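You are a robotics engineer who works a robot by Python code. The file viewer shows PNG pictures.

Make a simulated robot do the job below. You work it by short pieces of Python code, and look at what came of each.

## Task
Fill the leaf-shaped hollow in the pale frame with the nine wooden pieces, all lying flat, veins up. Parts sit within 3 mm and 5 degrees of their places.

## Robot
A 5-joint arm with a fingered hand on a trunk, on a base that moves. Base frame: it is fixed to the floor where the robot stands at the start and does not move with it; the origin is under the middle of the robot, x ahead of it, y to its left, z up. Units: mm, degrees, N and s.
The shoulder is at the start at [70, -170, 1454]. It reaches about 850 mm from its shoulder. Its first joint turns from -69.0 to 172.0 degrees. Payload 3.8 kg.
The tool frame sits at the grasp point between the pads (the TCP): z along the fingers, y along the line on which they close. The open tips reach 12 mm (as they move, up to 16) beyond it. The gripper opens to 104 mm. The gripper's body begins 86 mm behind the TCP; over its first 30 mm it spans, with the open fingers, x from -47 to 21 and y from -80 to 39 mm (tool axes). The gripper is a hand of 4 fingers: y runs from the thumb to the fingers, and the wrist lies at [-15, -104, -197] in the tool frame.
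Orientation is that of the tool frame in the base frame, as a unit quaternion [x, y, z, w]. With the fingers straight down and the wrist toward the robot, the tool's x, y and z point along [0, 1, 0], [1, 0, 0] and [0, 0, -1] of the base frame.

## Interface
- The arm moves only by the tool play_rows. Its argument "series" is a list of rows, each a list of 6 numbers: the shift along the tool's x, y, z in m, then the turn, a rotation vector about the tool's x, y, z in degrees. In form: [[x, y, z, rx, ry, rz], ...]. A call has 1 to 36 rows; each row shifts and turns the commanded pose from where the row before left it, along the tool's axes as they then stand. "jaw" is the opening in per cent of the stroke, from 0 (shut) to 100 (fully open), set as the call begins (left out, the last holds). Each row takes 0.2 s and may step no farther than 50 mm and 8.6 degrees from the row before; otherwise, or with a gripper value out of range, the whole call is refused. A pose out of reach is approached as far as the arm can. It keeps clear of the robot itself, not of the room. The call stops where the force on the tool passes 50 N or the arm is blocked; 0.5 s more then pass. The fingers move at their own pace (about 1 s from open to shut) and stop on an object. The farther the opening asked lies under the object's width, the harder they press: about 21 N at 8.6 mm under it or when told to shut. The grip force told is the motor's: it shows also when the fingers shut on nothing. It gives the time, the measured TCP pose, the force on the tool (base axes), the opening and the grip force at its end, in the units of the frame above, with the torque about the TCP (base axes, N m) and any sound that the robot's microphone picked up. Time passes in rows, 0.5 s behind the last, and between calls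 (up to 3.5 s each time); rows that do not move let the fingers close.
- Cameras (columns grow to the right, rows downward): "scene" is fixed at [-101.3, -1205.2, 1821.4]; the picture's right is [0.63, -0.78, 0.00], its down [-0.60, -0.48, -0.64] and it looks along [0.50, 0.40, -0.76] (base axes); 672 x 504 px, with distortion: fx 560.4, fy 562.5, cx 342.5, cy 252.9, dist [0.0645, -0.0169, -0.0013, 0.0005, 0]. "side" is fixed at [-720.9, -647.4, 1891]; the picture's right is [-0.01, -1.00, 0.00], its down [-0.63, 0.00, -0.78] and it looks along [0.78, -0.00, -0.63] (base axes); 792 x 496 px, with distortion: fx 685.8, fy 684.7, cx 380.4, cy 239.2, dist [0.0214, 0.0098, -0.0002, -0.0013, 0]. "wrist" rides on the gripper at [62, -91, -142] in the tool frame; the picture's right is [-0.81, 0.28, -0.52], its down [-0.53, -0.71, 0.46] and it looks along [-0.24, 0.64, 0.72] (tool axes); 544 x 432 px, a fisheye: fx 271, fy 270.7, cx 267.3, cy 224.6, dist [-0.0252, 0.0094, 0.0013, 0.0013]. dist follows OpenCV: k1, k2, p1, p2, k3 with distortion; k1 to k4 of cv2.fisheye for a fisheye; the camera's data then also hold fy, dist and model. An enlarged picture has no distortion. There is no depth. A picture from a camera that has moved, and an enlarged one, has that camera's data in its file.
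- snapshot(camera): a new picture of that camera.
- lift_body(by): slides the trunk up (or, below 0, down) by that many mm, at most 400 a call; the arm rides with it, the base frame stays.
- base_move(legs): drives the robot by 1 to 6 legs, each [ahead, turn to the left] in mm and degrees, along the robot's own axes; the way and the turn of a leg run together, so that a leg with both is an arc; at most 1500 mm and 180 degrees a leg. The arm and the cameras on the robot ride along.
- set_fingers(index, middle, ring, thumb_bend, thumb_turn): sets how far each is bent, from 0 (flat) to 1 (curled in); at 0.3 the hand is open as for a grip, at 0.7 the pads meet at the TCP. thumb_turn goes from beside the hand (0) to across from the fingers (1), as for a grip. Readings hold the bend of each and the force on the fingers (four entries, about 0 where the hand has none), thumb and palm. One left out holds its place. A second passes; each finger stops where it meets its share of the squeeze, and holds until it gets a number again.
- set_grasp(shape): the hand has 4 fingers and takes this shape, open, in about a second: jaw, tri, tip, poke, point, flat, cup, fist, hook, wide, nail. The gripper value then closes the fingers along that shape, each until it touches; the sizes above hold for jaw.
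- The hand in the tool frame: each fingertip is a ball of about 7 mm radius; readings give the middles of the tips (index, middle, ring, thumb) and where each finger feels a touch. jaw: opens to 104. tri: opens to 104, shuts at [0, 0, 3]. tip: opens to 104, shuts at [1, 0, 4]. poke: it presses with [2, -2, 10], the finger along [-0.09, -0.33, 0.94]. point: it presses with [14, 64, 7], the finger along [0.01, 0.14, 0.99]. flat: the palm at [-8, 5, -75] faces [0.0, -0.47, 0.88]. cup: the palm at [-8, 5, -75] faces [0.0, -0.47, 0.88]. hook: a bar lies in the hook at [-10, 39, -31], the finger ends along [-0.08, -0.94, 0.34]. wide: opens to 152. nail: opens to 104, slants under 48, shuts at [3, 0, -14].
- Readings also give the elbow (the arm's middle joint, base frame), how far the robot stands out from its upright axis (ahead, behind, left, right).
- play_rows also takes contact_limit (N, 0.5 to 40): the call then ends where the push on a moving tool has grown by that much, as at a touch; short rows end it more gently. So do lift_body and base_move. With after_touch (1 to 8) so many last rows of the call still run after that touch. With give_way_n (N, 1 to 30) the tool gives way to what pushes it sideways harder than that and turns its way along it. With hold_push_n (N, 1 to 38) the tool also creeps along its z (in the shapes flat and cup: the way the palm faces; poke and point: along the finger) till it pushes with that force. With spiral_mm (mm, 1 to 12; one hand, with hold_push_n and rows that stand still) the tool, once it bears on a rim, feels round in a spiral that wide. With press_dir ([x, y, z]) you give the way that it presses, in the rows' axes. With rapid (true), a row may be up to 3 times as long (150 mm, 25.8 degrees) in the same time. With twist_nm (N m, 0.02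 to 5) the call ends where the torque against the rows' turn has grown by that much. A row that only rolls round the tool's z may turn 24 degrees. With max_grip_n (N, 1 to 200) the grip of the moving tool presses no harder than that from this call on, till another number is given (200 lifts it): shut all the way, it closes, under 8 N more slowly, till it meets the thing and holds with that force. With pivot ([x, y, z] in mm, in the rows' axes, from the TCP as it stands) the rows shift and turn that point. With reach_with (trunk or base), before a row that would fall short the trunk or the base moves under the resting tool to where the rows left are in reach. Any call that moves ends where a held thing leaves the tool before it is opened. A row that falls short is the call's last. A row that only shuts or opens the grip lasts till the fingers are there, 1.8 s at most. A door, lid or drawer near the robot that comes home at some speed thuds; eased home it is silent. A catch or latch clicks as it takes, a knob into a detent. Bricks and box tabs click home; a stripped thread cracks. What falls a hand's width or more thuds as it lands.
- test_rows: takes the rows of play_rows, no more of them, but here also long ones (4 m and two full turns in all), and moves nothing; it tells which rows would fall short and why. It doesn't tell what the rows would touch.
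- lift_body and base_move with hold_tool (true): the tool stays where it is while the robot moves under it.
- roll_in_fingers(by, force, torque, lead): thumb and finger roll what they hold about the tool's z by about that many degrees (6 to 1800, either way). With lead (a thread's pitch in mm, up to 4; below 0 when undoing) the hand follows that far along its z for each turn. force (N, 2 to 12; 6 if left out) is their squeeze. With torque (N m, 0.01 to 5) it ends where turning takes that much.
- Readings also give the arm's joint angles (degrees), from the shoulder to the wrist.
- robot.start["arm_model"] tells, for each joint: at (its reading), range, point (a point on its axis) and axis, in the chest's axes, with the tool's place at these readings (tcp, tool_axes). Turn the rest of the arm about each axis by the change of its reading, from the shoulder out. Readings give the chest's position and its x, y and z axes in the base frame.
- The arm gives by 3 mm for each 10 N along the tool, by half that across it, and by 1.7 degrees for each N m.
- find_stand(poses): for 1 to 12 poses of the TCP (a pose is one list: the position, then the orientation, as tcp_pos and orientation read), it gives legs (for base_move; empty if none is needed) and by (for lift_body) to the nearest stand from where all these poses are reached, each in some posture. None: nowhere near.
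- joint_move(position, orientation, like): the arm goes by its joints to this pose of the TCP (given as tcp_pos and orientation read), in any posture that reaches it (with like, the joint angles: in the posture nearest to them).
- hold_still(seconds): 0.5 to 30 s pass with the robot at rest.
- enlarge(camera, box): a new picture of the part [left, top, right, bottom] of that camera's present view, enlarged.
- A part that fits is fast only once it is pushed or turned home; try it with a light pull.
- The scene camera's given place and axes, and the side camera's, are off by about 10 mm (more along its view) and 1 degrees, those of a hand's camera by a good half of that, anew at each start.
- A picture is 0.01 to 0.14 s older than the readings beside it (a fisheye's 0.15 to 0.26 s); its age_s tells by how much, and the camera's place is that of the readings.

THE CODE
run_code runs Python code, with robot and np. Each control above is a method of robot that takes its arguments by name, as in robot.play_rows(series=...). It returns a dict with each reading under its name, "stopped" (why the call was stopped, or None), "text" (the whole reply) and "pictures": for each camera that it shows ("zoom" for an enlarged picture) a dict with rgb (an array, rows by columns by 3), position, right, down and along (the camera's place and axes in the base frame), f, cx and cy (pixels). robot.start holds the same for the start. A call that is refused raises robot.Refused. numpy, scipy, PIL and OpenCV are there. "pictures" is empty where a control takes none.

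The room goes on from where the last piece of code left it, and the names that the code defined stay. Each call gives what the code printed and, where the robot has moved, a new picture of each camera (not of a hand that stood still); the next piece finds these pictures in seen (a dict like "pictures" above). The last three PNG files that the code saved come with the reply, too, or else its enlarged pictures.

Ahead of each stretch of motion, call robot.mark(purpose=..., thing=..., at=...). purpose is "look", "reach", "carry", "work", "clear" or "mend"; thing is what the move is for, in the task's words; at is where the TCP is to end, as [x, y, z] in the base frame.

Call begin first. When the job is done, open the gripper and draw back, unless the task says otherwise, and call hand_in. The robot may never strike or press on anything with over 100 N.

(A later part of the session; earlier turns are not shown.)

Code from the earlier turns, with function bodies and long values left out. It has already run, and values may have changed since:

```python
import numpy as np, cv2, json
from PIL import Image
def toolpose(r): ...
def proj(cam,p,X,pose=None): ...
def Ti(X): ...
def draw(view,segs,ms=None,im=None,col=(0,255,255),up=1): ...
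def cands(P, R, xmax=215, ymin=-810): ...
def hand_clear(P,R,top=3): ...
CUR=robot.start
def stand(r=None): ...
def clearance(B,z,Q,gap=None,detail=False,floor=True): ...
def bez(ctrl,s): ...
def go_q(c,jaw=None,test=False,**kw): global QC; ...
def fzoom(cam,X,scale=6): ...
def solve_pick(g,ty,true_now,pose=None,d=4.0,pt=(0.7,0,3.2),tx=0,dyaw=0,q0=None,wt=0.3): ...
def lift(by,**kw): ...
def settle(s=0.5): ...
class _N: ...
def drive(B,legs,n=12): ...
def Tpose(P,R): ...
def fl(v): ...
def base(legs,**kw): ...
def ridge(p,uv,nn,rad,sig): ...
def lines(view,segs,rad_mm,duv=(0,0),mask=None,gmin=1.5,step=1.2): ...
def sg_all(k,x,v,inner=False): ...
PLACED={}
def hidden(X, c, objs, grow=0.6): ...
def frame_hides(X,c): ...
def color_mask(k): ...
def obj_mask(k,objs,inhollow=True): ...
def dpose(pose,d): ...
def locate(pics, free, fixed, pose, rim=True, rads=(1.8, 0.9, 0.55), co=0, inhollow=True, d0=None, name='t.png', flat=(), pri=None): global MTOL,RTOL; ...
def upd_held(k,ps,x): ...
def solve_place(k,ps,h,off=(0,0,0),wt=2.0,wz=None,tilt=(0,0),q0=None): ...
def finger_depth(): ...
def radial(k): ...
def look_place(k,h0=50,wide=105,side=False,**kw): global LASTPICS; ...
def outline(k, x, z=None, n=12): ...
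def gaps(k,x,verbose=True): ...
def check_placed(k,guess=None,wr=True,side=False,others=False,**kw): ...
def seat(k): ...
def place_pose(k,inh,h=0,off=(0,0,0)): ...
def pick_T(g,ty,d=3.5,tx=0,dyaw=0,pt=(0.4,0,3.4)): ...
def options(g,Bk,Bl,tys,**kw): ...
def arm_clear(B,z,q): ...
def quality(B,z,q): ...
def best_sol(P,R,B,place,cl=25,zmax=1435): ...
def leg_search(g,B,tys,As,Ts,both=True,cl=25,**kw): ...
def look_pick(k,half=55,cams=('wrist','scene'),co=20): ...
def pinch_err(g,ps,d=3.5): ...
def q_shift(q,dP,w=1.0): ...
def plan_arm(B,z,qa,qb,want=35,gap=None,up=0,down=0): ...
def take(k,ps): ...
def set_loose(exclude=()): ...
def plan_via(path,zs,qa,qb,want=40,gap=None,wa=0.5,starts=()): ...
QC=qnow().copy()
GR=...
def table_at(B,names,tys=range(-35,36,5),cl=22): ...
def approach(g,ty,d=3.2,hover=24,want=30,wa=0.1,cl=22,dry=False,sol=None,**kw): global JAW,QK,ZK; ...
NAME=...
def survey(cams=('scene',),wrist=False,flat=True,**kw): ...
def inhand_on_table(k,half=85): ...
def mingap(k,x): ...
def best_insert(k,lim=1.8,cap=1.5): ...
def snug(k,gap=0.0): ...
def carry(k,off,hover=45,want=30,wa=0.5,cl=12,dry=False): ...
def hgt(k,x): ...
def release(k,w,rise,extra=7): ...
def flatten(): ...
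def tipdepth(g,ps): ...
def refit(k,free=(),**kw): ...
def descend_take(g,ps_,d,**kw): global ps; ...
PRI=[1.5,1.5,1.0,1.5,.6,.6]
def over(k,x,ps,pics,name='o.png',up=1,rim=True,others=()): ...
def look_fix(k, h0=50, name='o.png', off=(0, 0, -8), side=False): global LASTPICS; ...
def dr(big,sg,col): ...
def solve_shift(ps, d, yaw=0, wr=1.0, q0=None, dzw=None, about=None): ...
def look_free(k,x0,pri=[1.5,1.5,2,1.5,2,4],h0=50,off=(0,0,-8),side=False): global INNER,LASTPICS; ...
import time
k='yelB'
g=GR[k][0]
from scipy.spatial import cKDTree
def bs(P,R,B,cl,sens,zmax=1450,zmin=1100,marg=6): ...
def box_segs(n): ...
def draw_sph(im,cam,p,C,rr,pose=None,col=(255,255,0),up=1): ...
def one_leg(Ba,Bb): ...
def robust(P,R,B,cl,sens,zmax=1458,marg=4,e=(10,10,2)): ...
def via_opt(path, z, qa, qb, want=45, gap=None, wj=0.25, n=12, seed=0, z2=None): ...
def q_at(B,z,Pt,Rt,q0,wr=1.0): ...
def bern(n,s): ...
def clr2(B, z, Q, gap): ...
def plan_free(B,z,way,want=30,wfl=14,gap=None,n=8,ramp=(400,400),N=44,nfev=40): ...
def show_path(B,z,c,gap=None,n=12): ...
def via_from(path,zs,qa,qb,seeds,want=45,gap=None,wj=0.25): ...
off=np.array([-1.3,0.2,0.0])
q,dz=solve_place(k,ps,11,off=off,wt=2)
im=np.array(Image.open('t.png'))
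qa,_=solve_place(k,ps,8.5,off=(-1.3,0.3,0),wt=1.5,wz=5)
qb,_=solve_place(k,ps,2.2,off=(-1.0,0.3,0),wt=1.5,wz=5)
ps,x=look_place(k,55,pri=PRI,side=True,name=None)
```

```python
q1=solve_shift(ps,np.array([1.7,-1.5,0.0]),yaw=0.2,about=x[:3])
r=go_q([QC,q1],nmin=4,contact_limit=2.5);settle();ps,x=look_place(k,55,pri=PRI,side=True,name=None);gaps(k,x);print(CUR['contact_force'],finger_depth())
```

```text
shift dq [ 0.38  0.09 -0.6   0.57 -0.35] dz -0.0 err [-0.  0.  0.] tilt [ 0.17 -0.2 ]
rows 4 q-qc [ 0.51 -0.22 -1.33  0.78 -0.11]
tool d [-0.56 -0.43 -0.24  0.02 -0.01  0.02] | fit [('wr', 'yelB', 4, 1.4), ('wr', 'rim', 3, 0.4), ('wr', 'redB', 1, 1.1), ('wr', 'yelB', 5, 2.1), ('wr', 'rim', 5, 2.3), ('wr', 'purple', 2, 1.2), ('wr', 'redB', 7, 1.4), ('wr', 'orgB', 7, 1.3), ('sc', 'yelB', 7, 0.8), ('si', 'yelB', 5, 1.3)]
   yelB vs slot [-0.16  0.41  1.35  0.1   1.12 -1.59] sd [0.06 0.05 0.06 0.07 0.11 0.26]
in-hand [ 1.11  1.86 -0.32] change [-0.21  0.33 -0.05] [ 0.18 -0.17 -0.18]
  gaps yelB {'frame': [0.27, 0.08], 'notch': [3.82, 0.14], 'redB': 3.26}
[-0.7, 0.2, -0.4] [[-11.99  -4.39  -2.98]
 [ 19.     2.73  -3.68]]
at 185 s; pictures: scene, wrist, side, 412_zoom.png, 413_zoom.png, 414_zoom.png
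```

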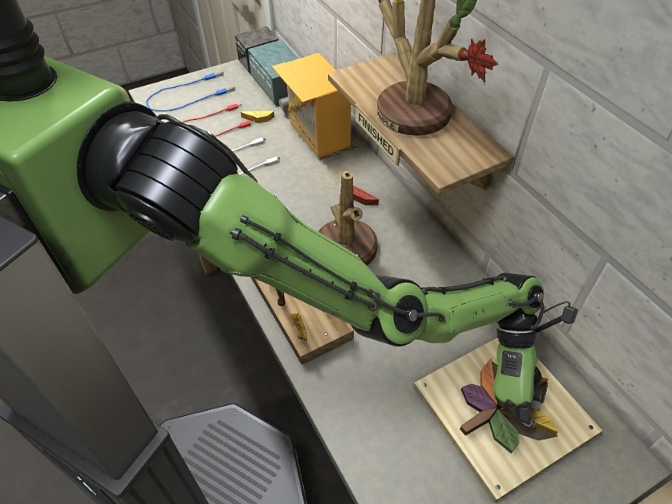

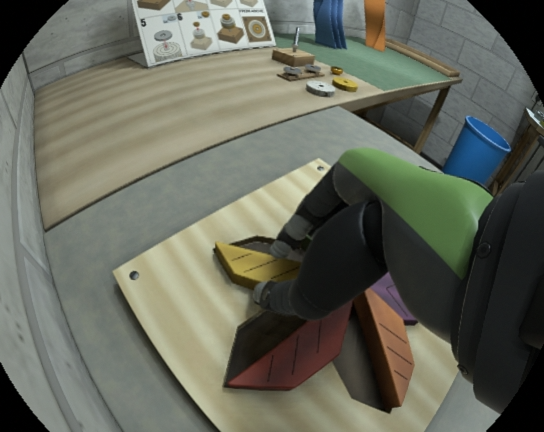

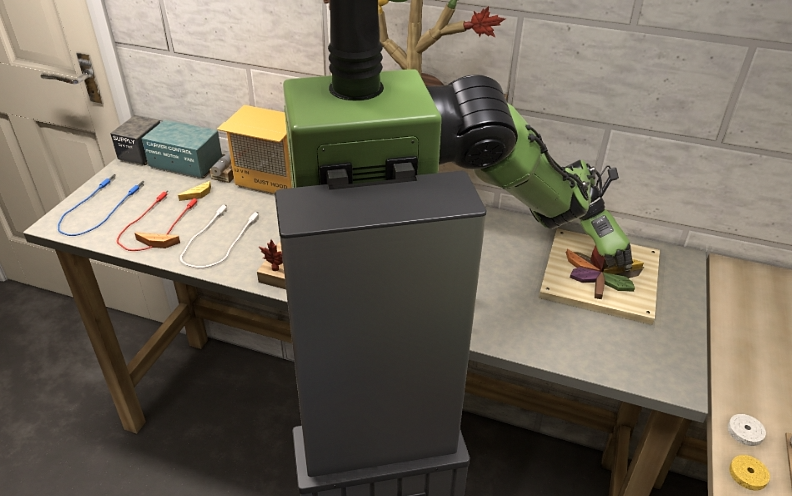

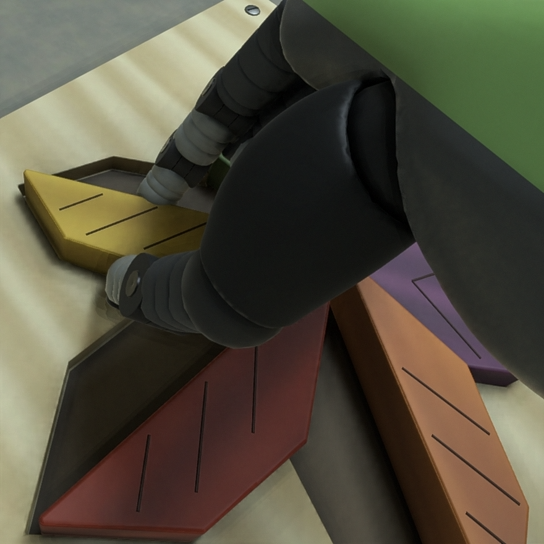

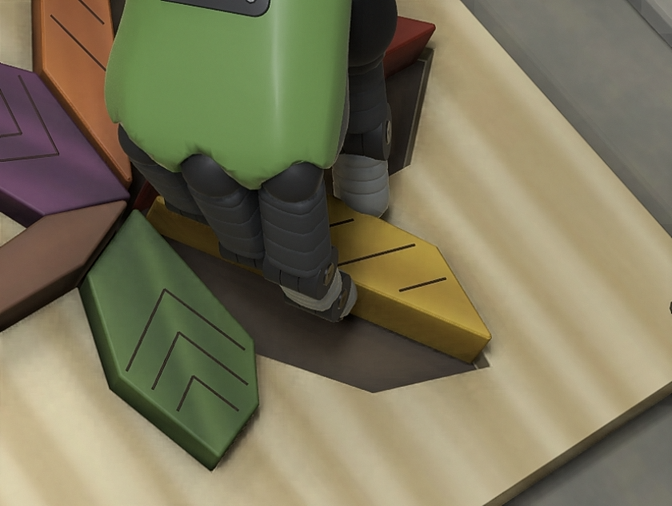

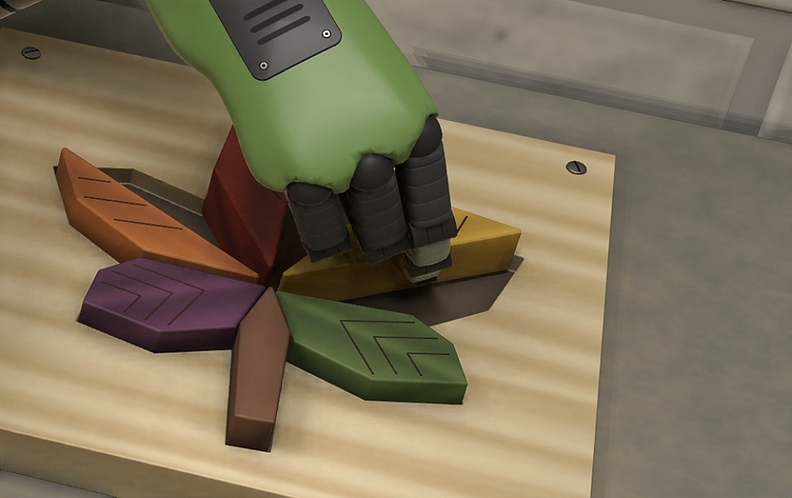

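```python
release(k,g['w'],58);PLACED[k]=seat(k)+[0.3,0.3,0,0,0,0]
ps=check_placed(k,guess=PLACED[k],side=False,pri=[2,2,1.5,2,1.5,1.5]);print(stand())
```

```text
{'stopped': None, 'contact_force': [-0.4, 0.0, -0.2], 'finger_gap': 33.5, 'grasp_force': 0.1, 'fingertips': [[-0.1, 22.7, 3.8], [-9.3, -4.2, -48.9], [-24.6, -6.5, -57.0], [-0.4, -23.6, 3.1]], 'finger forces': [0.0, 0.0, 0.0, 0.0, 0.1, 0.0]}
lift 58 stopped None tcp [436.7, -1208.3, 941.7] F [-0.1, -0.4, -0.6] chest z 1465.8 q-qc [ 0.01  0.08  0.27 -0.32 -0.51]
tool d [-1.61  0.13 -0.27  0.06  0.15 -0.05] | fit [('wr', 'yelB', 5, 0.9), ('wr', 'rim', 3, 0.6), ('wr', 'green', 4, 0.4), ('wr', 'redB', 2, 0.5), ('wr', 'yelB', 4, 2.0), ('wr', 'rim', 6, 2.3), ('wr', 'purple', 10, 0.7), ('wr', 'green', 5, 0.8), ('wr', 'redB', 7, 1.7), ('wr', 'orgB', 9, 1.6), ('sc', 'yelB', 8, 1.5)]
   yelB vs slot [ 0.29  0.59 -0.57 -0.15  0.37 -0.68] sd [0.08 0.06 0.09 0.1  0.2  0.29]
  gaps yelB {'frame': [0.26, -0.01], 'notch': [3.71, -0.01], 'redB': 3.11}
(array([ 257.41, -586.19,   31.21]), np.float64(1465.8))
at 188 s; pictures: scene, wrist, side, t.png
```

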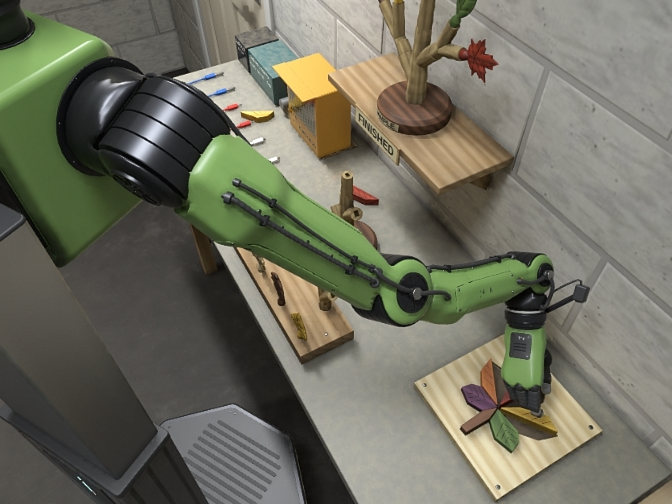

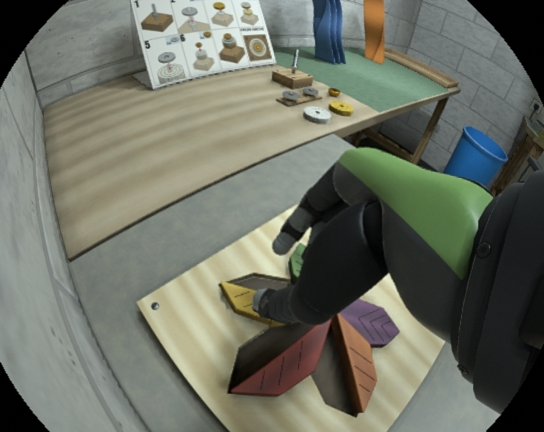

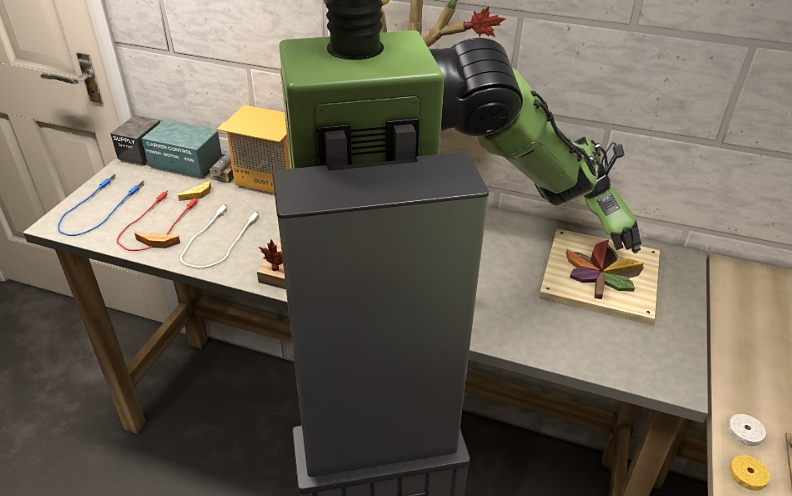

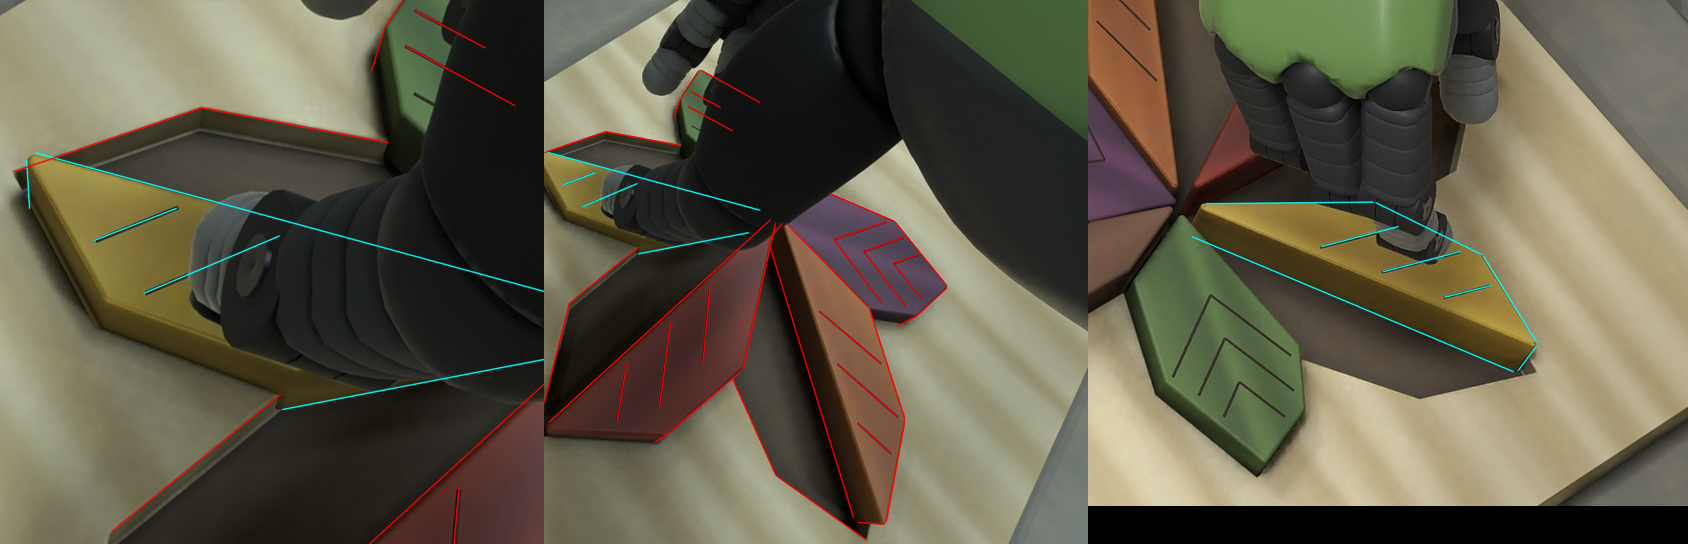

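```python
flatten();B0,z0=stand();k='redA';g=GR[k][0];set_loose(exclude=[k]);gap=g['w']+12
for ty in (-25,-20,-15,-10,-5,0,5):
    (P,R),inh=pick_T(g,ty);Pl,Rl=Tpose(*place_pose(k,inh,12))
    a=cands(P,R,xmax=285,ymin=-800);b=cands(Pl,Rl,xmax=285,ymin=-800)
    a=a[(a[:,9]>8)&(a[:,12]>18)&(a[:,10]<3)&(a[:,3]>1050)&(a[:,3]<1445)];b=b[(b[:,9]>10)&(b[:,12]>4)&(b[:,10]<1.6)&(b[:,3]>1130)&(b[:,3]<1445)]
    print(ty,'hand',hand_clear(P,R,3),hand_clear(P+[0,0,20],R,2),'place',hand_clear(Pl,Rl,2),len(a),len(b))
    if len(a):
        c20=clearance(a[:,:3],a[:,3]+20,a[:,4:9],gap,floor=False);m=c20>min(20,c20.max()-2);a=a[m];print('   c20 max',round(c20.max()),m.sum(),'pick range',a[:,:4].min(0),a[:,:4].max(0))
    if len(b): print('   place range',b[:,:4].min(0),b[:,:4].max(0))
    if len(a) and len(b):
        W=np.array([1,1,5.]);d,i=cKDTree(b[:,:3]*W).query(a[:,:3]*W);d0=np.linalg.norm((a[:,:3]-B0)*W,axis=1);j=np.argsort(d+d0)[:2]
        for jj in j: print('   ',round(d0[jj]),round(d[jj]),a[jj],'\n        ',b[i[jj]])
```

```text
-25 hand [(59, 'tl', 4), (62, 'b3', 0), (73, 'wall', 13)] [(62, 'brk2', 4), (64, 'shelf', 2)] place [(33, 'p_redB', 13), (33, 'p_yelB', 13)] 9813 2311
   c20 max 58 9813 pick range [ -16.41 -799.01  -24.48 1146.09] [ 284.95  337.14  150.33 1444.97]
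   place range [  -8.21 -799.92    0.97 1170.37] [ 284.88 -404.44   79.58 1444.77]
    213 80 [ 189.69 -525.14   69.82 1333.54    4.     42.     83.    -74.86   37.61   40.14    1.32   15.14   18.32] 
         [ 185.3  -546.07   54.48 1426.9   -32.     54.     14.     38.41   46.26   12.      1.5     4.85   32.78]
    217 78 [ 148.13 -495.24   63.98 1317.48   12.     40.     77.    -71.11   27.94   43.89    1.54   17.52   19.35] 
         [ 186.96 -530.03   52.38 1414.33  -34.     56.     17.     38.     47.33   15.      1.56    5.16   32.78]
-20 hand [(53, 'tl', 4), (60, 'sign', 2), (68, 'trunk', 2)] [(49, 'sign', 2), (55, 'shelf', 2)] place [(35, 'p_redB', 13), (35, 'p_yelB', 13)] 8083 1820
   c20 max 43 8079 pick range [  -0.75 -798.93  -20.55 1151.55] [ 284.96  300.43  148.29 1444.98]
   place range [   5.35 -800.      0.75 1175.83] [ 284.97 -425.3    79.46 1444.05]
    191 64 [ 187.54 -489.7    61.09 1341.81    8.     36.     83.    -70.25   30.6    44.75    1.55   18.41   19.93] 
         [ 211.12 -538.03   54.27 1422.12  -36.     54.     14.     43.9    50.97   12.      1.54    5.45   34.99]
    193 63 [ 178.61 -500.06   61.85 1341.58   10.     36.     80.    -69.3    30.01   45.7     1.56   18.69   21.82] 
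         [ 211.12 -538.03   54.27 1422.12  -36.     54.     14.     43.9    50.97   12.      1.54    5.45   34.99]
-15 hand [(47, 'sign', 2), (47, 'tl', 3), (52, 'trunk', 2)] [(35, 'sign', 2), (47, 'shelf', 2)] place [(36, 'p_yelB', 13), (38, 'p_redB', 13)] 6422 1306
   c20 max 29 6413 pick range [  20.78 -799.46  -15.97 1155.54] [ 284.83  289.06  149.63 1445.  ]
   place range [  16.04 -799.86    2.37 1179.82] [ 284.9  -434.28   73.85 1444.93]
    171 47 [ 170.53 -518.32   57.45 1341.95   18.     30.     74.    -65.86   24.38   49.14    2.02   24.18   19.19] 
         [ 179.21 -556.4    52.38 1383.09  -44.     62.     26.     40.74   62.77   22.      1.59    6.06   36.23]
    175 45 [ 161.49 -524.33   57.74 1341.03   20.     30.     71.    -64.73   23.62   50.27    2.04   24.59   20.26] 
         [ 179.21 -556.4    52.38 1383.09  -44.     62.     26.     40.74   62.77   22.      1.59    6.06   36.23]
-10 hand [(36, 'sign', 2), (36, 'trunk', 2), (42, 'tl', 3)] [(24, 'sign', 2), (38, 'trunk', 2)] place [(37, 'p_yelB', 11), (40, 'p_redB', 13)] 3902 1022
   c20 max 18 3902 pick range [  43.44 -702.58  -10.71 1158.02] [ 284.99  246.86  154.75 1444.99]
   place range [  27.57 -799.89    2.81 1182.3 ] [ 284.98 -437.4    75.05 1444.98]
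    182 66 [ 148.4  -523.35   57.57 1444.11   28.     26.     38.    -37.17   22.5    36.      1.55   22.45   18.3 ] 
         [ 189.19 -570.03   53.24 1381.68  -46.     62.     26.     44.76   67.09   20.      1.58    6.29   36.82]
    185 68 [ 142.82 -525.91   57.57 1442.08   30.     26.     35.    -35.96   21.62   33.      1.5    21.39   19.42] 
         [ 189.19 -570.03   53.24 1381.68  -46.     62.     26.     44.76   67.09   20.      1.58    6.29   36.82]
-5 hand [(22, 'trunk', 2), (29, 'sign', 2), (37, 'tl', 3)] [(16, 'sign', 2), (24, 'trunk', 2)] place [(36, 'p_yelB', 11), (42, 'p_green', 10)] 0 651
   place range [  43.63 -799.98    6.9  1183.26] [ 284.93 -488.39   76.23 1444.77]
0 hand [(8, 'trunk', 2), (25, 'sign', 2), (33, 'tl', 3)] [(10, 'sign', 2), (10, 'trunk', 2)] place [(36, 'p_yelB', 11), (43, 'p_green', 10)] 0 488
   place range [  49.29 -799.73    7.5  1182.69] [ 284.53 -476.68   74.84 1444.99]
5 hand [(-3, 'trunk', 2), (23, 'sign', 2), (31, 'tl', 3)] [(-1, 'trunk', 2), (7, 'sign', 2)] place [(35, 'p_yelB', 11), (44, 'p_green', 10)] 0 545
   place range [  79.59 -799.87   13.22 1181.6 ] [ 284.79 -507.64   75.77 1444.87]
at 188 s; pictures: none, as the robot has not moved
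```

```python
def search2(g,B0,z0,tys,clp=25,h=12,top=5,lat1=6,lat2=6,sensl=1.5,margl=16,zmaxl=1440,hov=22):
    k=g['k'];out=[]
    for ty in tys:
        (P,R),inh=pick_T(g,ty);Pl,Rl=Tpose(*place_pose(k,inh,h))
        a=cands(P,R,xmax=285,ymin=-800);b=cands(Pl,Rl,xmax=285,ymin=-800)
        a=a[(a[:,9]>15)&(a[:,12]>clp)&(a[:,10]<2)&(a[:,11]<16)&(a[:,3]>1130)&(a[:,3]<1435)];b=b[(b[:,9]>margl)&(b[:,12]>10)&(b[:,10]<sensl)&(b[:,3]>1150)&(b[:,3]<zmaxl)]
        if not len(a) or not len(b): continue
        al,t,lat=one_leg(B0,a[:,:3]);c1=np.hypot(al,5*t)+np.where(abs(lat)<lat1,0,120+1.5*abs(lat))+0.35*abs(z0-a[:,3]-hov)
        i=np.argsort(c1)[:1500];a=a[i];c1=c1[i];al=al[i];t=t[i];lat=lat[i]
        A2,T2,L2=one_leg(a[:,None,:3],b[None,:,:3]);c=c1[:,None]+np.hypot(A2,5*T2)+np.where(abs(L2)<lat2,0,120+1.5*abs(L2))+0.35*abs(a[:,3,None]-b[None,:,3])+2*abs(ty)
        for o in np.argsort(c.ravel())[:2]:
            i,j=np.unravel_index(o,c.shape);out.append((c[i,j],ty,(al[i],t[i],lat[i]),a[i],(A2[i,j],T2[i,j],L2[i,j]),b[j]))
    out.sort(key=lambda o:o[0])
    for o in out[:top]: print(round(o[0]),'ty',o[1],'leg',np.round(o[2]),o[3],'\n            leg',np.round(o[4]),o[5])
    return out
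o=search2(g,B0,z0,(-35,-30,-25,-20,-15),top=10)
```

```text
581 ty -15 leg [-174.   59.   -0.] [ 176.01 -731.41   90.18 1402.62   30.     42.     23.    -42.06   41.63   21.      1.36    6.7    26.58] 
            leg [-73. -34.   4.] [ 151.11 -799.39   56.06 1426.66  -46.     66.     71.     -5.73   70.     20.      1.19    7.55   36.23]
593 ty -15 leg [-108.   48.   51.] [ 156.05 -643.35   79.58 1420.8    24.     38.     35.    -43.4    38.15   33.      1.09   11.93   26.47] 
            leg [  7. -18.   6.] [ 153.03 -634.78   61.23 1424.5   -40.     56.     23.     36.04   62.7    21.      1.47    5.57   36.23]
610 ty -20 leg [-118.   60.   -4.] [ 206.39 -686.78   91.08 1428.63   12.     42.     44.    -53.1    50.96   42.      0.91   10.76   26.14] 
            leg [  9. -48.   0.] [ 209.7  -678.57   43.18 1438.73  -42.     62.     71.     -2.62   52.09   24.      1.25    8.28   34.99]
625 ty -20 leg [-170.   60.    3.] [ 176.63 -726.68   91.23 1379.87   24.     44.     35.    -52.99   42.66   33.      1.38    9.91   31.14] 
            leg [-79. -39.   1.] [ 151.57 -799.85   52.31 1403.29  -46.     70.     80.    -16.04   67.75   20.      1.31    8.08   34.99]
677 ty -25 leg [-158.   62.    6.] [ 182.8  -716.48   93.64 1374.61   18.     46.     41.    -59.1    44.85   39.      1.31   10.18   35.28] 
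            leg [-35. -50.   1.] [ 169.46 -747.43   44.01 1382.12  -44.     72.     86.    -20.72   59.61   22.      1.43    8.18   32.78]
677 ty -25 leg [-158.   62.    6.] [ 182.8  -716.48   93.64 1374.61   18.     46.     41.    -59.1    44.85   39.      1.31   10.18   35.28] 
            leg [-56. -49.   1.] [ 162.81 -766.98   44.67 1367.79  -46.     76.     89.    -23.62   64.53   20.      1.28    6.5    32.79]
701 ty -30 leg [-144.   61.    1.] [ 191.52 -707.14   92.38 1328.23   14.     48.     56.    -73.27   43.13   41.73    1.55   12.73   29.32] 
            leg [-98. -48.  -1.] [ 156.76 -795.44   43.91 1329.93  -48.     84.     98.    -35.43   69.04   18.      1.13    4.61   29.97]
708 ty -30 leg [-144.   61.    1.] [ 191.52 -707.14   92.38 1328.23   14.     48.     56.    -73.27   43.13   41.73    1.55   12.73   29.32] 
            leg [-64. -52.  -3.] [ 169.45 -764.48   40.35 1331.25  -46.     82.     98.    -33.26   63.9    20.      1.25    5.25   29.97]
762 ty -35 leg [-139.   65.    3.] [ 195.92 -702.45   95.71 1328.4    10.     50.     56.    -75.87   44.59   39.13    1.46   11.46   34.27] 
            leg [-88. -56.  -2.] [ 166.1  -781.13   40.08 1303.77  -46.     86.    104.    -42.67   64.28   20.      1.23    4.9    27.01]
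767 ty -35 leg [-139.   65.    3.] [ 195.92 -702.45   95.71 1328.4    10.     50.     56.    -75.87   44.59   39.13    1.46   11.46   34.27] 
            leg [-89. -56.   2.] [ 161.66 -781.02   39.63 1296.66  -48.     90.    104.    -42.29   68.45   18.      0.92    3.21   27.01]
at 188 s; pictures: none, as the robot has not moved
```

```python
for ty in (-20,-23):
  (P,R),inh=pick_T(g,ty);Pl,Rl=Tpose(*place_pose(k,inh,12))
  for leg in ((-118,60),(-130,62),(-145,63),(-150,60),(-130,65)):
    B1=drive(B0,[leg],1)[-1];s=bs(P,R,B1,15,3,zmax=1460)
    if s is None: print(ty,leg,None);continue
    print(ty,leg,s,robust(P,R,B1,18,3),[e for e in clearance(B1,s[3],s[4:9][None],gap,True) if e[1]!='table'],clearance(B1,s[3]+25,s[4:9][None],gap,True)[:2])
    for t2 in (-44,-48,-52):
        B2=B1+[0,0,t2];s2=bs(Pl,Rl,B2,10,2.2,zmax=1460)
        if s2 is not None: print('        turn',t2,s2[3:],robust(Pl,Rl,B2,10,2.2))
```

```text
-20 (-118, 60) [ 203.14 -684.94   91.21 1431.3    12.45   42.06   42.23  -51.75   50.75   40.23    0.9    10.44   28.69] (8, (1404, 1454)) [(29, 'trunk', 23, 0), (53, 'tl', 4, 0)] [(30, 'table', 26, 0), (41, 'sign', 25, 0)]
        turn -48 [1429.67  -42.83   63.88   72.7    -3.96   54.13   23.17    1.23    7.78   34.99] (7, (1398, 1436))
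        turn -52 [1394.89  -45.9    71.7    80.57   -8.02   59.45   20.1     1.08    5.26   34.99] (9, (1365, 1426))
-20 (-130, 62) [ 199.71 -695.66   93.21 1435.53   14.91   42.58   35.52  -48.16   50.53   33.52    0.92    8.96   35.34] (9, (1409, 1458)) [(35, 'trunk', 23, 0), (53, 'tl', 4, 0)] [(30, 'table', 26, 0), (41, 'sign', 25, 0)]
        turn -48 [1441.24  -41.56   61.44   70.55   -3.71   52.94   24.44    1.31    8.98   34.99] (7, (1408, 1448))
        turn -52 [1405.03  -45.06   69.3    79.18   -8.23   58.42   20.94    1.14    6.19   34.99] (9, (1374, 1438))
-20 (-145, 63) [ 194.22 -708.65   94.21 1428.16   18.24   43.26   30.86  -46.59   48.92   28.86    1.03    7.86   38.82] (7, (1401, 1451)) [(39, 'trunk', 23, 0), (53, 'tl', 4, 0)] [(30, 'table', 26, 0), (41, 'sign', 25, 0)]
        turn -48 [1440.35  -41.54   61.57   71.36   -5.19   53.81   24.46    1.35    9.38   34.99] (7, (1406, 1447))
        turn -52 [1403.31  -45.2    69.68   80.05   -9.71   59.57   20.8     1.16    6.3    34.99] (9, (1372, 1437))
-20 (-150, 60) [ 188.42 -711.72   91.21 1402.17   19.32   43.05   38.02  -52.6    46.01   36.02    1.16   10.1    29.62] (8, (1369, 1430)) [(30, 'trunk', 23, 0), (53, 'tl', 4, 0)] [(30, 'table', 26, 0), (41, 'sign', 25, 0)]
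        turn -44 [1441.35  -41.39   61.4    70.04   -4.6    54.34   24.61    1.36    9.48   34.99] (7, (1407, 1448))
        turn -48 [1404.66  -45.11   69.41   78.82   -9.17   60.04   20.89    1.17    6.43   34.99] (9, (1374, 1438))
        turn -52 [1370.8   -47.86   77.81   85.44  -12.38   65.84   18.14    1.01    3.81   34.99] (9, (1343, 1402))
-20 (-130, 65) [ 202.86 -696.59   96.21 1452.62   15.39   42.92   27.49  -42.46   52.39   25.49    0.89    6.71   42.48] (6, (1430, 1458)) [(42, 'trunk', 24, 0), (53, 'tl', 4, 0)] [(30, 'table', 26, 0), (41, 'sign', 25, 0)]
        turn -52 [1435.73  -42.15   62.53   72.91   -5.14   53.4    23.85    1.29    8.65   34.99] (7, (1403, 1443))
-23 (-118, 60) [ 203.14 -684.94   91.21 1407.89   10.82   43.42   48.69  -58.86   49.8    46.69    1.     11.06   25.85] (7, (1377, 1433)) [(26, 'trunk', 23, 0), (57, 'tl', 4, 0)] [(30, 'table', 26, 0), (38, 'trunk', 23, 0)]
        turn -48 [1443.52  -38.96   59.75   71.34   -6.29   47.19   27.04    1.51   11.09   33.88] (7, (1406, 1451))
        turn -52 [1401.78  -43.25   68.48   81.05  -11.4    53.79   22.75    1.28    7.24   33.88] (9, (1368, 1439))
-23 (-130, 62) [ 199.71 -695.66   93.21 1414.14   12.79   43.82   42.48  -55.43   49.86   40.48    0.99    9.96   32.15] (9, (1384, 1439)) [(32, 'trunk', 23, 0), (57, 'tl', 4, 0)] [(30, 'table', 26, 0), (44, 'trunk', 23, 0)]
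        turn -48 [1458.08  -37.06   56.91   68.21   -5.5    45.39   28.94    1.66   13.12   33.88] (4, (1417, 1453))
        turn -52 [1413.72  -42.04   65.75   79.19  -11.37   52.31   23.96    1.38    8.75   33.88] (9, (1378, 1453))
-23 (-145, 63) [ 194.22 -708.65   94.21 1407.68   15.77   44.42   38.28  -54.03   48.44   36.28    1.08    9.28   35.45] (9, (1376, 1434)) [(35, 'trunk', 23, 0), (57, 'tl', 4, 0)] [(30, 'table', 26, 0), (47, 'trunk', 23, 0)]
        turn -48 [1457.53  -36.91   56.91   68.93   -6.97   46.06   29.09    1.74   14.07   33.88] (5, (1415, 1458))
        turn -52 [1411.56  -42.2    66.15   80.13  -12.93   53.46   23.8     1.41    9.02   33.88] (9, (1375, 1453))
-23 (-150, 60) [ 188.42 -711.72   91.21 1376.54   17.52   44.46   45.13  -60.13   45.04   43.13    1.28   11.36   26.79] (8, (1338, 1408)) [(27, 'trunk', 23, 0), (57, 'tl', 4, 0)] [(30, 'table', 26, 0), (37, 'trunk', 23, 0)]
        turn -44 [1458.64  -36.7    56.79   67.55   -6.37   46.62   29.3     1.75   14.15   33.88] (4, (1416, 1455))
        turn -48 [1413.11  -42.07   65.91   78.86  -12.39   53.94   23.93    1.43    9.19   33.88] (9, (1376, 1455))
        turn -52 [1373.3   -45.88   75.4    86.76  -16.3    61.14   20.12    1.15    5.15   33.88] (9, (1342, 1410))
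-23 (-130, 65) [ 202.86 -696.59   96.21 1435.34   12.61   43.93   34.98  -49.83   52.16   32.98    0.91    8.17   41.61] (9, (1409, 1457)) [(42, 'trunk', 23, 0), (57, 'tl', 4, 0)] [(30, 'table', 26, 0), (50, 'sign', 25, 0)]
        turn -52 [1451.45  -37.87   58.04   70.96   -7.14   45.97   28.13    1.64   12.73   33.88] (6, (1411, 1456))
at 188 s; pictures: none, as the robot has not moved
```

```python
ty=-21;(P,R),inh=pick_T(g,ty);legs=[(-138,63.5)];path=drive(B0,legs,20);B1=path[-1];s=bs(P,R,B1,15,3,zmax=1460);print(s);qk,zk=s[4:9],s[3]
t0=time.time()
seeds=[np.array(q_,float) for q_ in ([-9,22,138,-75,23],[0,42,100,-100,100],[20,40,70,-100,100],[-10,45,120,-105,80],[30,45,45,-100,100])]
qv=via_from(path,z0,QC,qk,seeds,want=50,gap=gap,wj=0.15);print(time.time()-t0)
```

```text
[ 197.83 -702.91   94.71 1431.51   15.85   43.4    33.05  -47.98   50.24   31.05    0.97    8.18   39.07]
891 [ -38.54   52.21  127.54 -109.    131.98] tcp start [ 676.29 -877.31 1035.98] end [ 645.27 -457.94 1035.98] [(50, 'b1', 27, 15), (50, 'leaves', 27, 20), (50, 'tr', 26, 17)]
891 [ -38.54   52.21  127.54 -109.    131.98] tcp start [ 676.29 -877.31 1035.98] end [ 645.27 -457.94 1035.98] [(50, 'b1', 27, 15), (50, 'leaves', 27, 20), (50, 'tr', 26, 18)]
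15.06387448310852
at 188 s; pictures: none, as the robot has not moved
```

```python
t0=time.time();zh=zk+28
c1=plan_free(B0,z0,[QC,(QC+qv)/2+[0,0,8,0,0],qv],gap=gap,want=40,wfl=45,n=6);show_path(B0,z0,c1,gap,8)
wp=[q_at(B1,zh,P+d,R,qk) for d in ([-170,20,150],[-60,20,70])];print(wp)
c2=plan_free(B1,zh,[qv]+wp+[qk],gap=gap,want=40,wfl=32,n=7);show_path(B1,zh,c2,gap,12);print(time.time()-t0)
```

```text
free path: len 213 [('wall', 30, 0), ('p_yelB', 45, 0), ('p_redB', 47, 11), ('p_green', 57, 5), ('p_orgB', 57, 22)] floor 58
    [ 843. -969.  941.] [ 19.  39.  42. -94. 163.] wall 30 floor 57
    [ 826. -960.  947.] [  11.   39.   56. -100.  159.] wall 46 floor 61
    [ 807. -950.  956.] [   2.   40.   70. -104.  154.] p_redB 51 floor 69
    [ 784. -938.  968.] [  -7.   41.   83. -106.  150.] p_redB 62 floor 81
    [ 760. -924.  983.] [ -15.   43.   95. -108.  145.] p_stem 80 floor 94
    [ 733. -910.  999.] [ -23.   45.  107. -109.  141.] p_stem 100 floor 110
    [ 705. -894. 1017.] [ -31.   49.  118. -109.  136.] p_stem 123 floor 128
    [ 676. -877. 1036.] [ -39.   52.  128. -109.  132.] shelf 143 floor 148
[array([ -1.53,  43.58,  96.15, -98.94,  61.86]), array([  5.31,  43.75,  62.31, -70.1 ,  57.16])]
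free path: len 311 [('tl', 39, 26), ('trunk', 40, 24), ('sign', 43, 79), ('shelf', 46, 79), ('leaves', 46, 0)] floor 37
    [ 645. -458. 1030.] [ -39.   52.  128. -109.  132.] leaves 46 floor 159
    [ 660. -428. 1020.] [ -34.   52.  122. -105.  124.] trunk 43 floor 149
    [ 675. -399. 1011.] [ -29.   51.  116. -100.  115.] trunk 45 floor 140
    [ 693. -374. 1001.] [-24.  50. 109. -95. 108.] trunk 40 floor 130
    [ 714. -356.  989.] [-19.  49. 102. -91. 100.] tl 40 floor 118
    [ 737. -344.  974.] [-15.  48.  94. -86.  92.] tl 45 floor 104
    [ 761. -336.  958.] [-10.  47.  85. -81.  85.] tl 41 floor 89
    [ 785. -332.  942.] [ -6.  46.  75. -76.  78.] tl 45 floor 73
    [ 808. -329.  928.] [ -1.  45.  65. -70.  71.] tl 50 floor 60
    [ 828. -326.  916.] [  5.  44.  55. -63.  64.] tl 55 floor 49
    [ 847. -323.  906.] [ 10.  44.  44. -56.  57.] trunk 55 floor 40
    [ 863. -322.  899.] [ 16.  43.  33. -48.  50.] sign 43 floor 33
10.00859522819519
at 188 s; pictures: none, as the robot has not moved
```

```python
JAW=gap/1.04;robot.mark(purpose='reach',thing=NAME[k],at=fl(Ti(P)))
go_q(c1,jaw=JAW);base(legs);settle();B1,z1=stand();s=bs(P,R,B1,15,3,zmax=1470);print(s,'hover',z1-s[3],clearance(B1,z1,QC[None],gap,True))
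```

```text
rows 13 q-qc [-0.46  0.09 -0.44  1.2   0.12]
base: stopped None stand [ 198.5  -702.02   94.77] 1471.6 gap 36.2 clock 194.1 q-qc [-0.36 -0.01 -0.44  1.1   0.12]
[ 198.39 -702.28   94.77 1432.66   15.65   43.37   33.05  -47.88   50.42   31.05    0.96    8.16   39.18] hover 38.94364368424522 [(54, 'leaves', 27, 0), (56, 'trunk', 28, 0), (74, 'tr', 26, 0)]
at 195 s; pictures: scene, wrist, side
```

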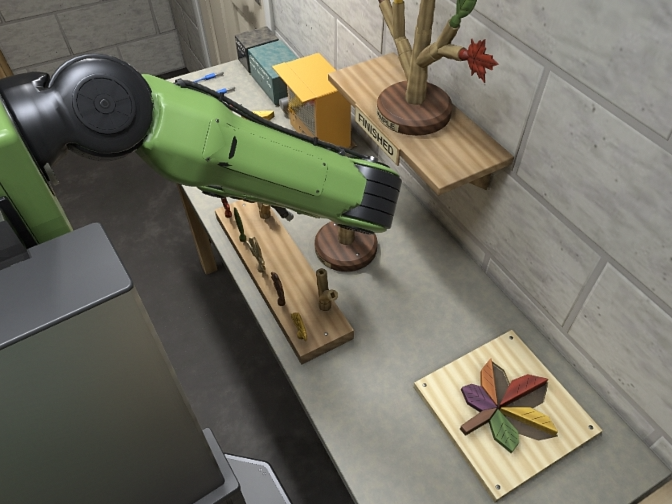

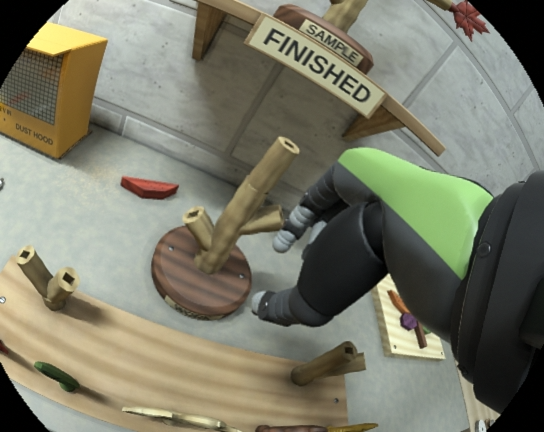

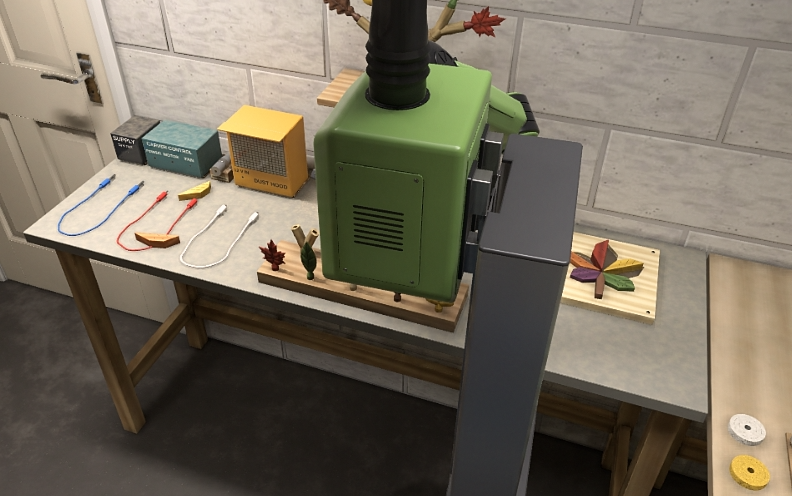

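```python
survey(('scene','side'),name=None);flatten();set_loose(exclude=[k]);qk,zk=s[4:9],s[3]
wp=[np.array([-22,49,106,-93,104.]),np.array([-3,46,70,-73,75.])]
c2=plan_free(B1,z1,[QC]+wp+[qk],gap=gap,want=40,wfl=32,n=7);show_path(B1,z1,c2,gap,10)
Q=bez(c2,np.linspace(0,1,60));assert clearance(B1,z1,Q,gap).min()>28
go_q(c2,vmm=35);settle();ps=look_pick(k,half=75);pinch_err(g,ps)
```

```text
tool d [0. 0. 0. 0. 0. 0.] | fit [('sc', 'purple', 10, 0.4), ('sc', 'green', 11, 0.6), ('sc', 'redB', 9, 0.5), ('sc', 'orgB', 6, 0.7), ('sc', 'stem', 4, 1.0), ('sc', 'yelB', 9, 1.9), ('si', 'purple', 10, 0.6), ('si', 'green', 10, 0.5), ('si', 'redB', 9, 0.7), ('si', 'orgB', 4, 1.1), ('si', 'stem', 4, 1.6), ('si', 'yelB', 9, 1.8)]
   purple vs slot [ 0.37  0.35 -0.01  1.27 -0.    0.  ] sd [0.05 0.04 0.04 0.11 0.03 0.03]
   green vs slot [-0.51 -0.47  0.01 -0.02  0.   -0.  ] sd [0.05 0.03 0.04 0.1  0.03 0.03]
   redB vs slot [-0.01  0.47 -0.02 -0.05  0.    0.  ] sd [0.07 0.03 0.04 0.05 0.03 0.03]
   orgB vs slot [-0.07  0.11  0.    0.28  0.   -0.01] sd [0.07 0.07 0.05 0.09 0.03 0.03]
   stem vs slot [ 0.28  0.29  0.03  0.17 -0.   -0.  ] sd [0.15 0.07 0.05 0.09 0.03 0.03]
   yelB vs slot [-0.03  0.75 -0.02 -0.39  0.01 -0.  ] sd [0.06 0.05 0.05 0.08 0.03 0.03]
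  gaps purple {'frame': [0.82, 0.2, 0.15, 0.15], 'notch': [1.45, 0.54], 'orgB': 0.3, 'stem': 1.06}
  gaps green {'frame': [0.31, 0.16, 0.17, 0.23], 'notch': [0.85, 0.81], 'stem': 1.85}
  gaps redB {'frame': [0.43, 0.24], 'notch': [3.44, 0.26], 'orgB': 3.01, 'yelB': 3.08}
  gaps orgB {'frame': [0.35, 0.42], 'notch': [3.32, 0.63], 'purple': 0.3, 'redB': 3.01}
  gaps stem {'frame': [0.94, 0.82, 0.25], 'notch': [1.15, 0.35], 'purple': 1.06, 'green': 1.85}
  gaps yelB {'frame': [0.91, 0.52], 'notch': [3.63, 0.5], 'redB': 3.08}
free path: len 308 [('sign', 39, 79), ('trunk', 39, 25), ('tl', 39, 28), ('shelf', 40, 79), ('brk2', 47, 79)] floor 47
    [ 646. -457. 1042.] [ -39.   52.  128. -109.  132.] leaves 54 floor 171
    [ 662. -422. 1027.] [ -32.   51.  120. -104.  122.] trunk 42 floor 156
    [ 681. -390. 1013.] [-26.  49. 112. -98. 112.] trunk 43 floor 142
    [ 704. -364.  998.] [-20.  48. 103. -93. 102.] trunk 40 floor 127
    [ 731. -347.  981.] [-15.  47.  93. -87.  93.] tl 43 floor 111
    [ 761. -337.  962.] [ -9.  46.  83. -81.  84.] tl 43 floor 93
    [ 790. -332.  945.] [ -4.  45.  71. -74.  75.] tl 45 floor 77
    [ 818. -328.  930.] [  2.  44.  59. -66.  67.] tl 54 floor 62
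    [ 842. -324.  918.] [  9.  43.  46. -58.  59.] sign 54 floor 52
    [ 863. -322.  910.] [ 16.  43.  33. -48.  50.] sign 39 floor 44
rows 14 q-qc [ 0.55 -0.37 -1.55  1.48 -0.42]
tool d [ 0.32  0.06 -0.35 -0.05 -0.04 -0.01] | fit [('wr', 'redA', 8, 0.5)]
tips in grip frame (x along, y across, z below top): [[-2.3, 23.4, -28.1], [-1.7, -27.1, -29.9]] half width 11.8
at 199 s; pictures: scene, wrist, side, t.png
```

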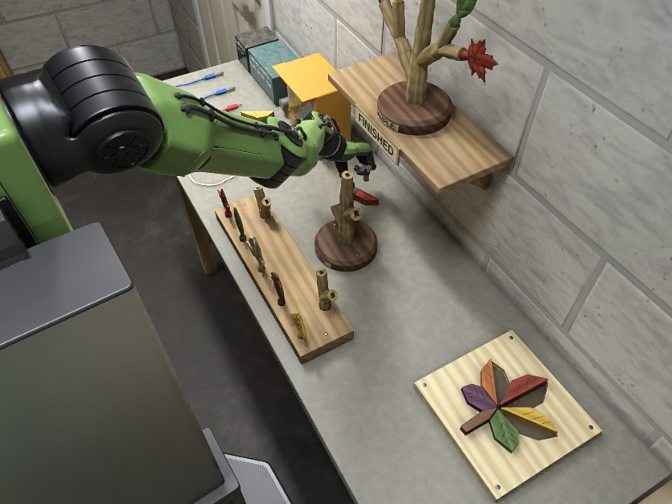

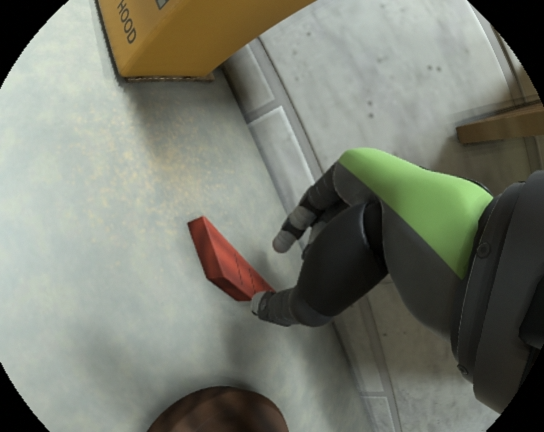

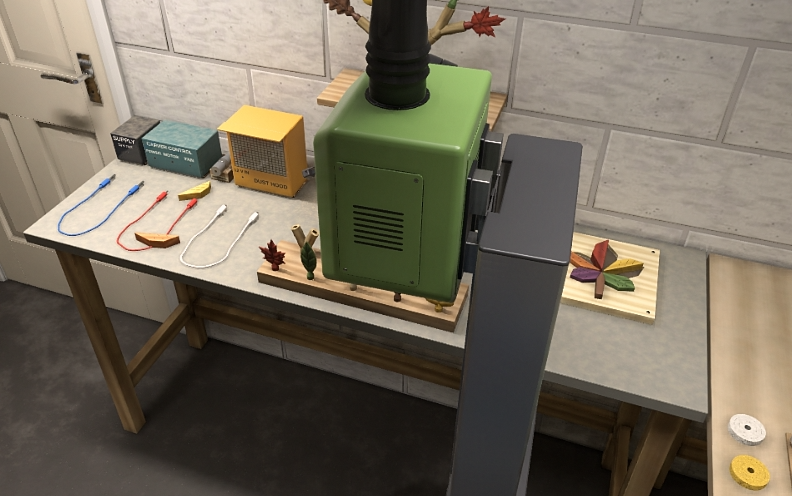

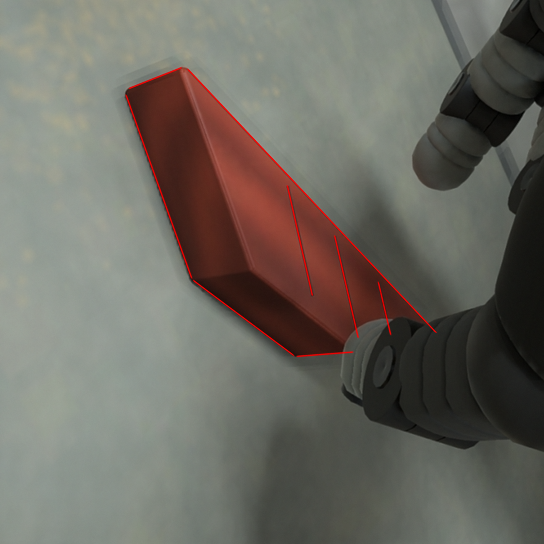

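```python
xx=PLACED['yelB'];pics=[('scene',fzoom('scene',xx[:3])),('side',fzoom('side',xx[:3]))]
INNER=True
p2,ob=locate(pics,{'yelB':xx},{a:b for a,b in PLACED.items() if a!='yelB'},toolpose(CUR),pri=[2,2,2,2,2,2],name=None)
INNER=False
ims=[]
for cam,p in pics:
    v=(cam,p,p2);uv=proj(cam,p,xx[:3])[0].astype(int);im=cv2.resize(p['rgb'],None,fx=2.2,fy=2.2,interpolation=cv2.INTER_CUBIC);im=draw(v,sg_all('yelB',xx,v,True),im=im,up=2.2);c=(uv*2.2).astype(int);ims.append(im[c[1]-300:c[1]+300,c[0]-450:c[0]+450])
Image.fromarray(np.hstack(ims)).save('y.png')
q,dz=solve_pick(g,ty,ps,d=3.0)
```

```text
tool d [0. 0. 0. 0. 0. 0.] | fit [('sc', 'yelB', 9, 1.4), ('si', 'yelB', 9, 1.7)]
   yelB vs slot [ 0.16  0.59 -0.44  0.05  0.65 -1.11] sd [0.14 0.07 0.21 0.17 0.25 0.4 ]
pick: dq [ 0.02  0.19  0.32 -0.3   0.29] dz -34.9 ang err [ 0.01  0.39 -0.01]
at 199 s; pictures: y.png
```

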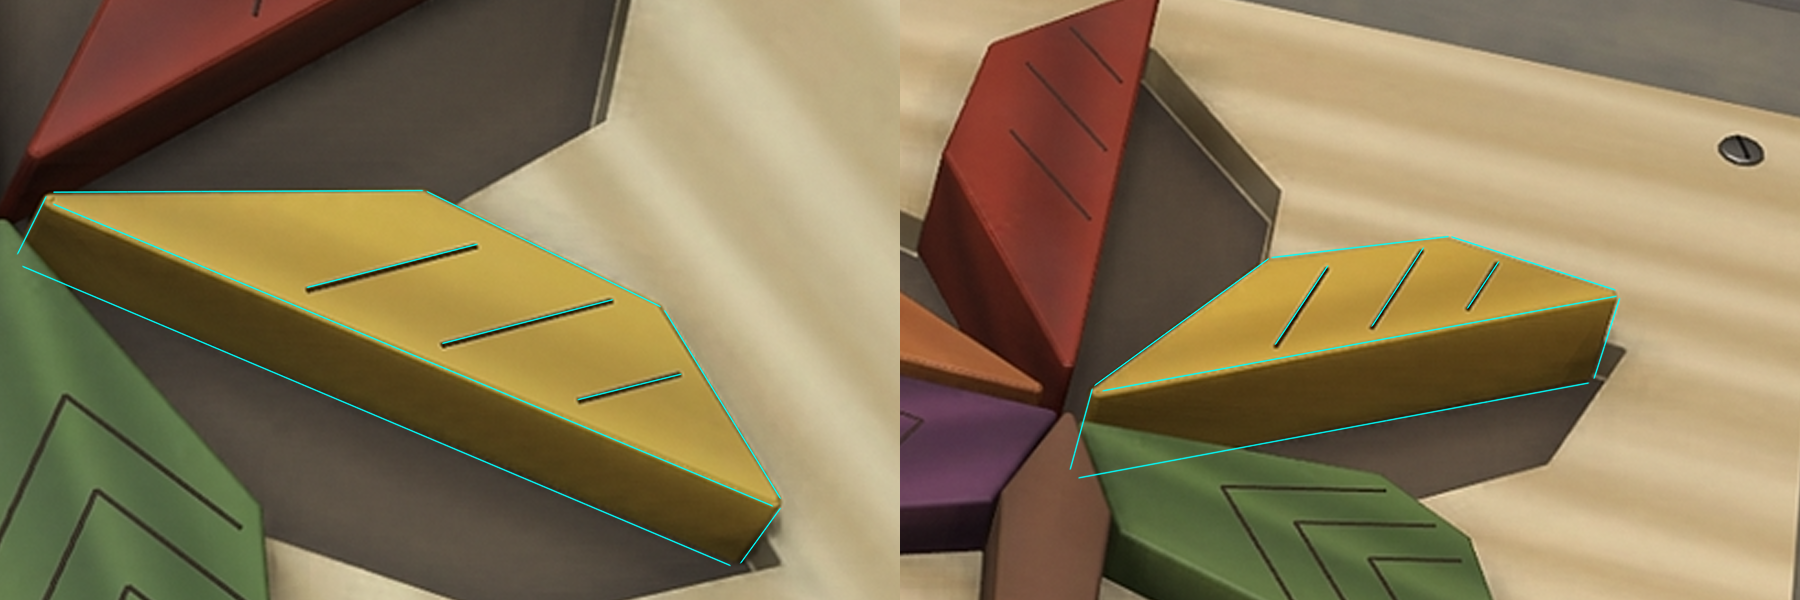

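```python
go_q([QC,q],nmin=2);r=lift(dz+0.5);settle();ps=look_pick(k,half=75,co=0);pinch_err(g,ps);print(tipdepth(g,ps))
```

```text
rows 2 q-qc [ 1.13 -0.46 -2.37  1.78 -1.11]
lift -34.4 stopped None tcp [688.4, -612.0, 872.6] F [-0.3, 0.3, -0.1] chest z 1439.3 q-qc [ 1.33 -0.46 -2.87  2.18 -1.21]
tool d [ 0.52 -0.62 -0.34  0.   -0.04 -0.05] | fit [('wr', 'redA', 6, 0.5)]
tips in grip frame (x along, y across, z below top): [[-1.4, 25.7, 3.9], [-0.9, -24.8, 1.9]] half width 11.8
2.9027761396848746
at 201 s; pictures: scene, wrist, side, t.png
```

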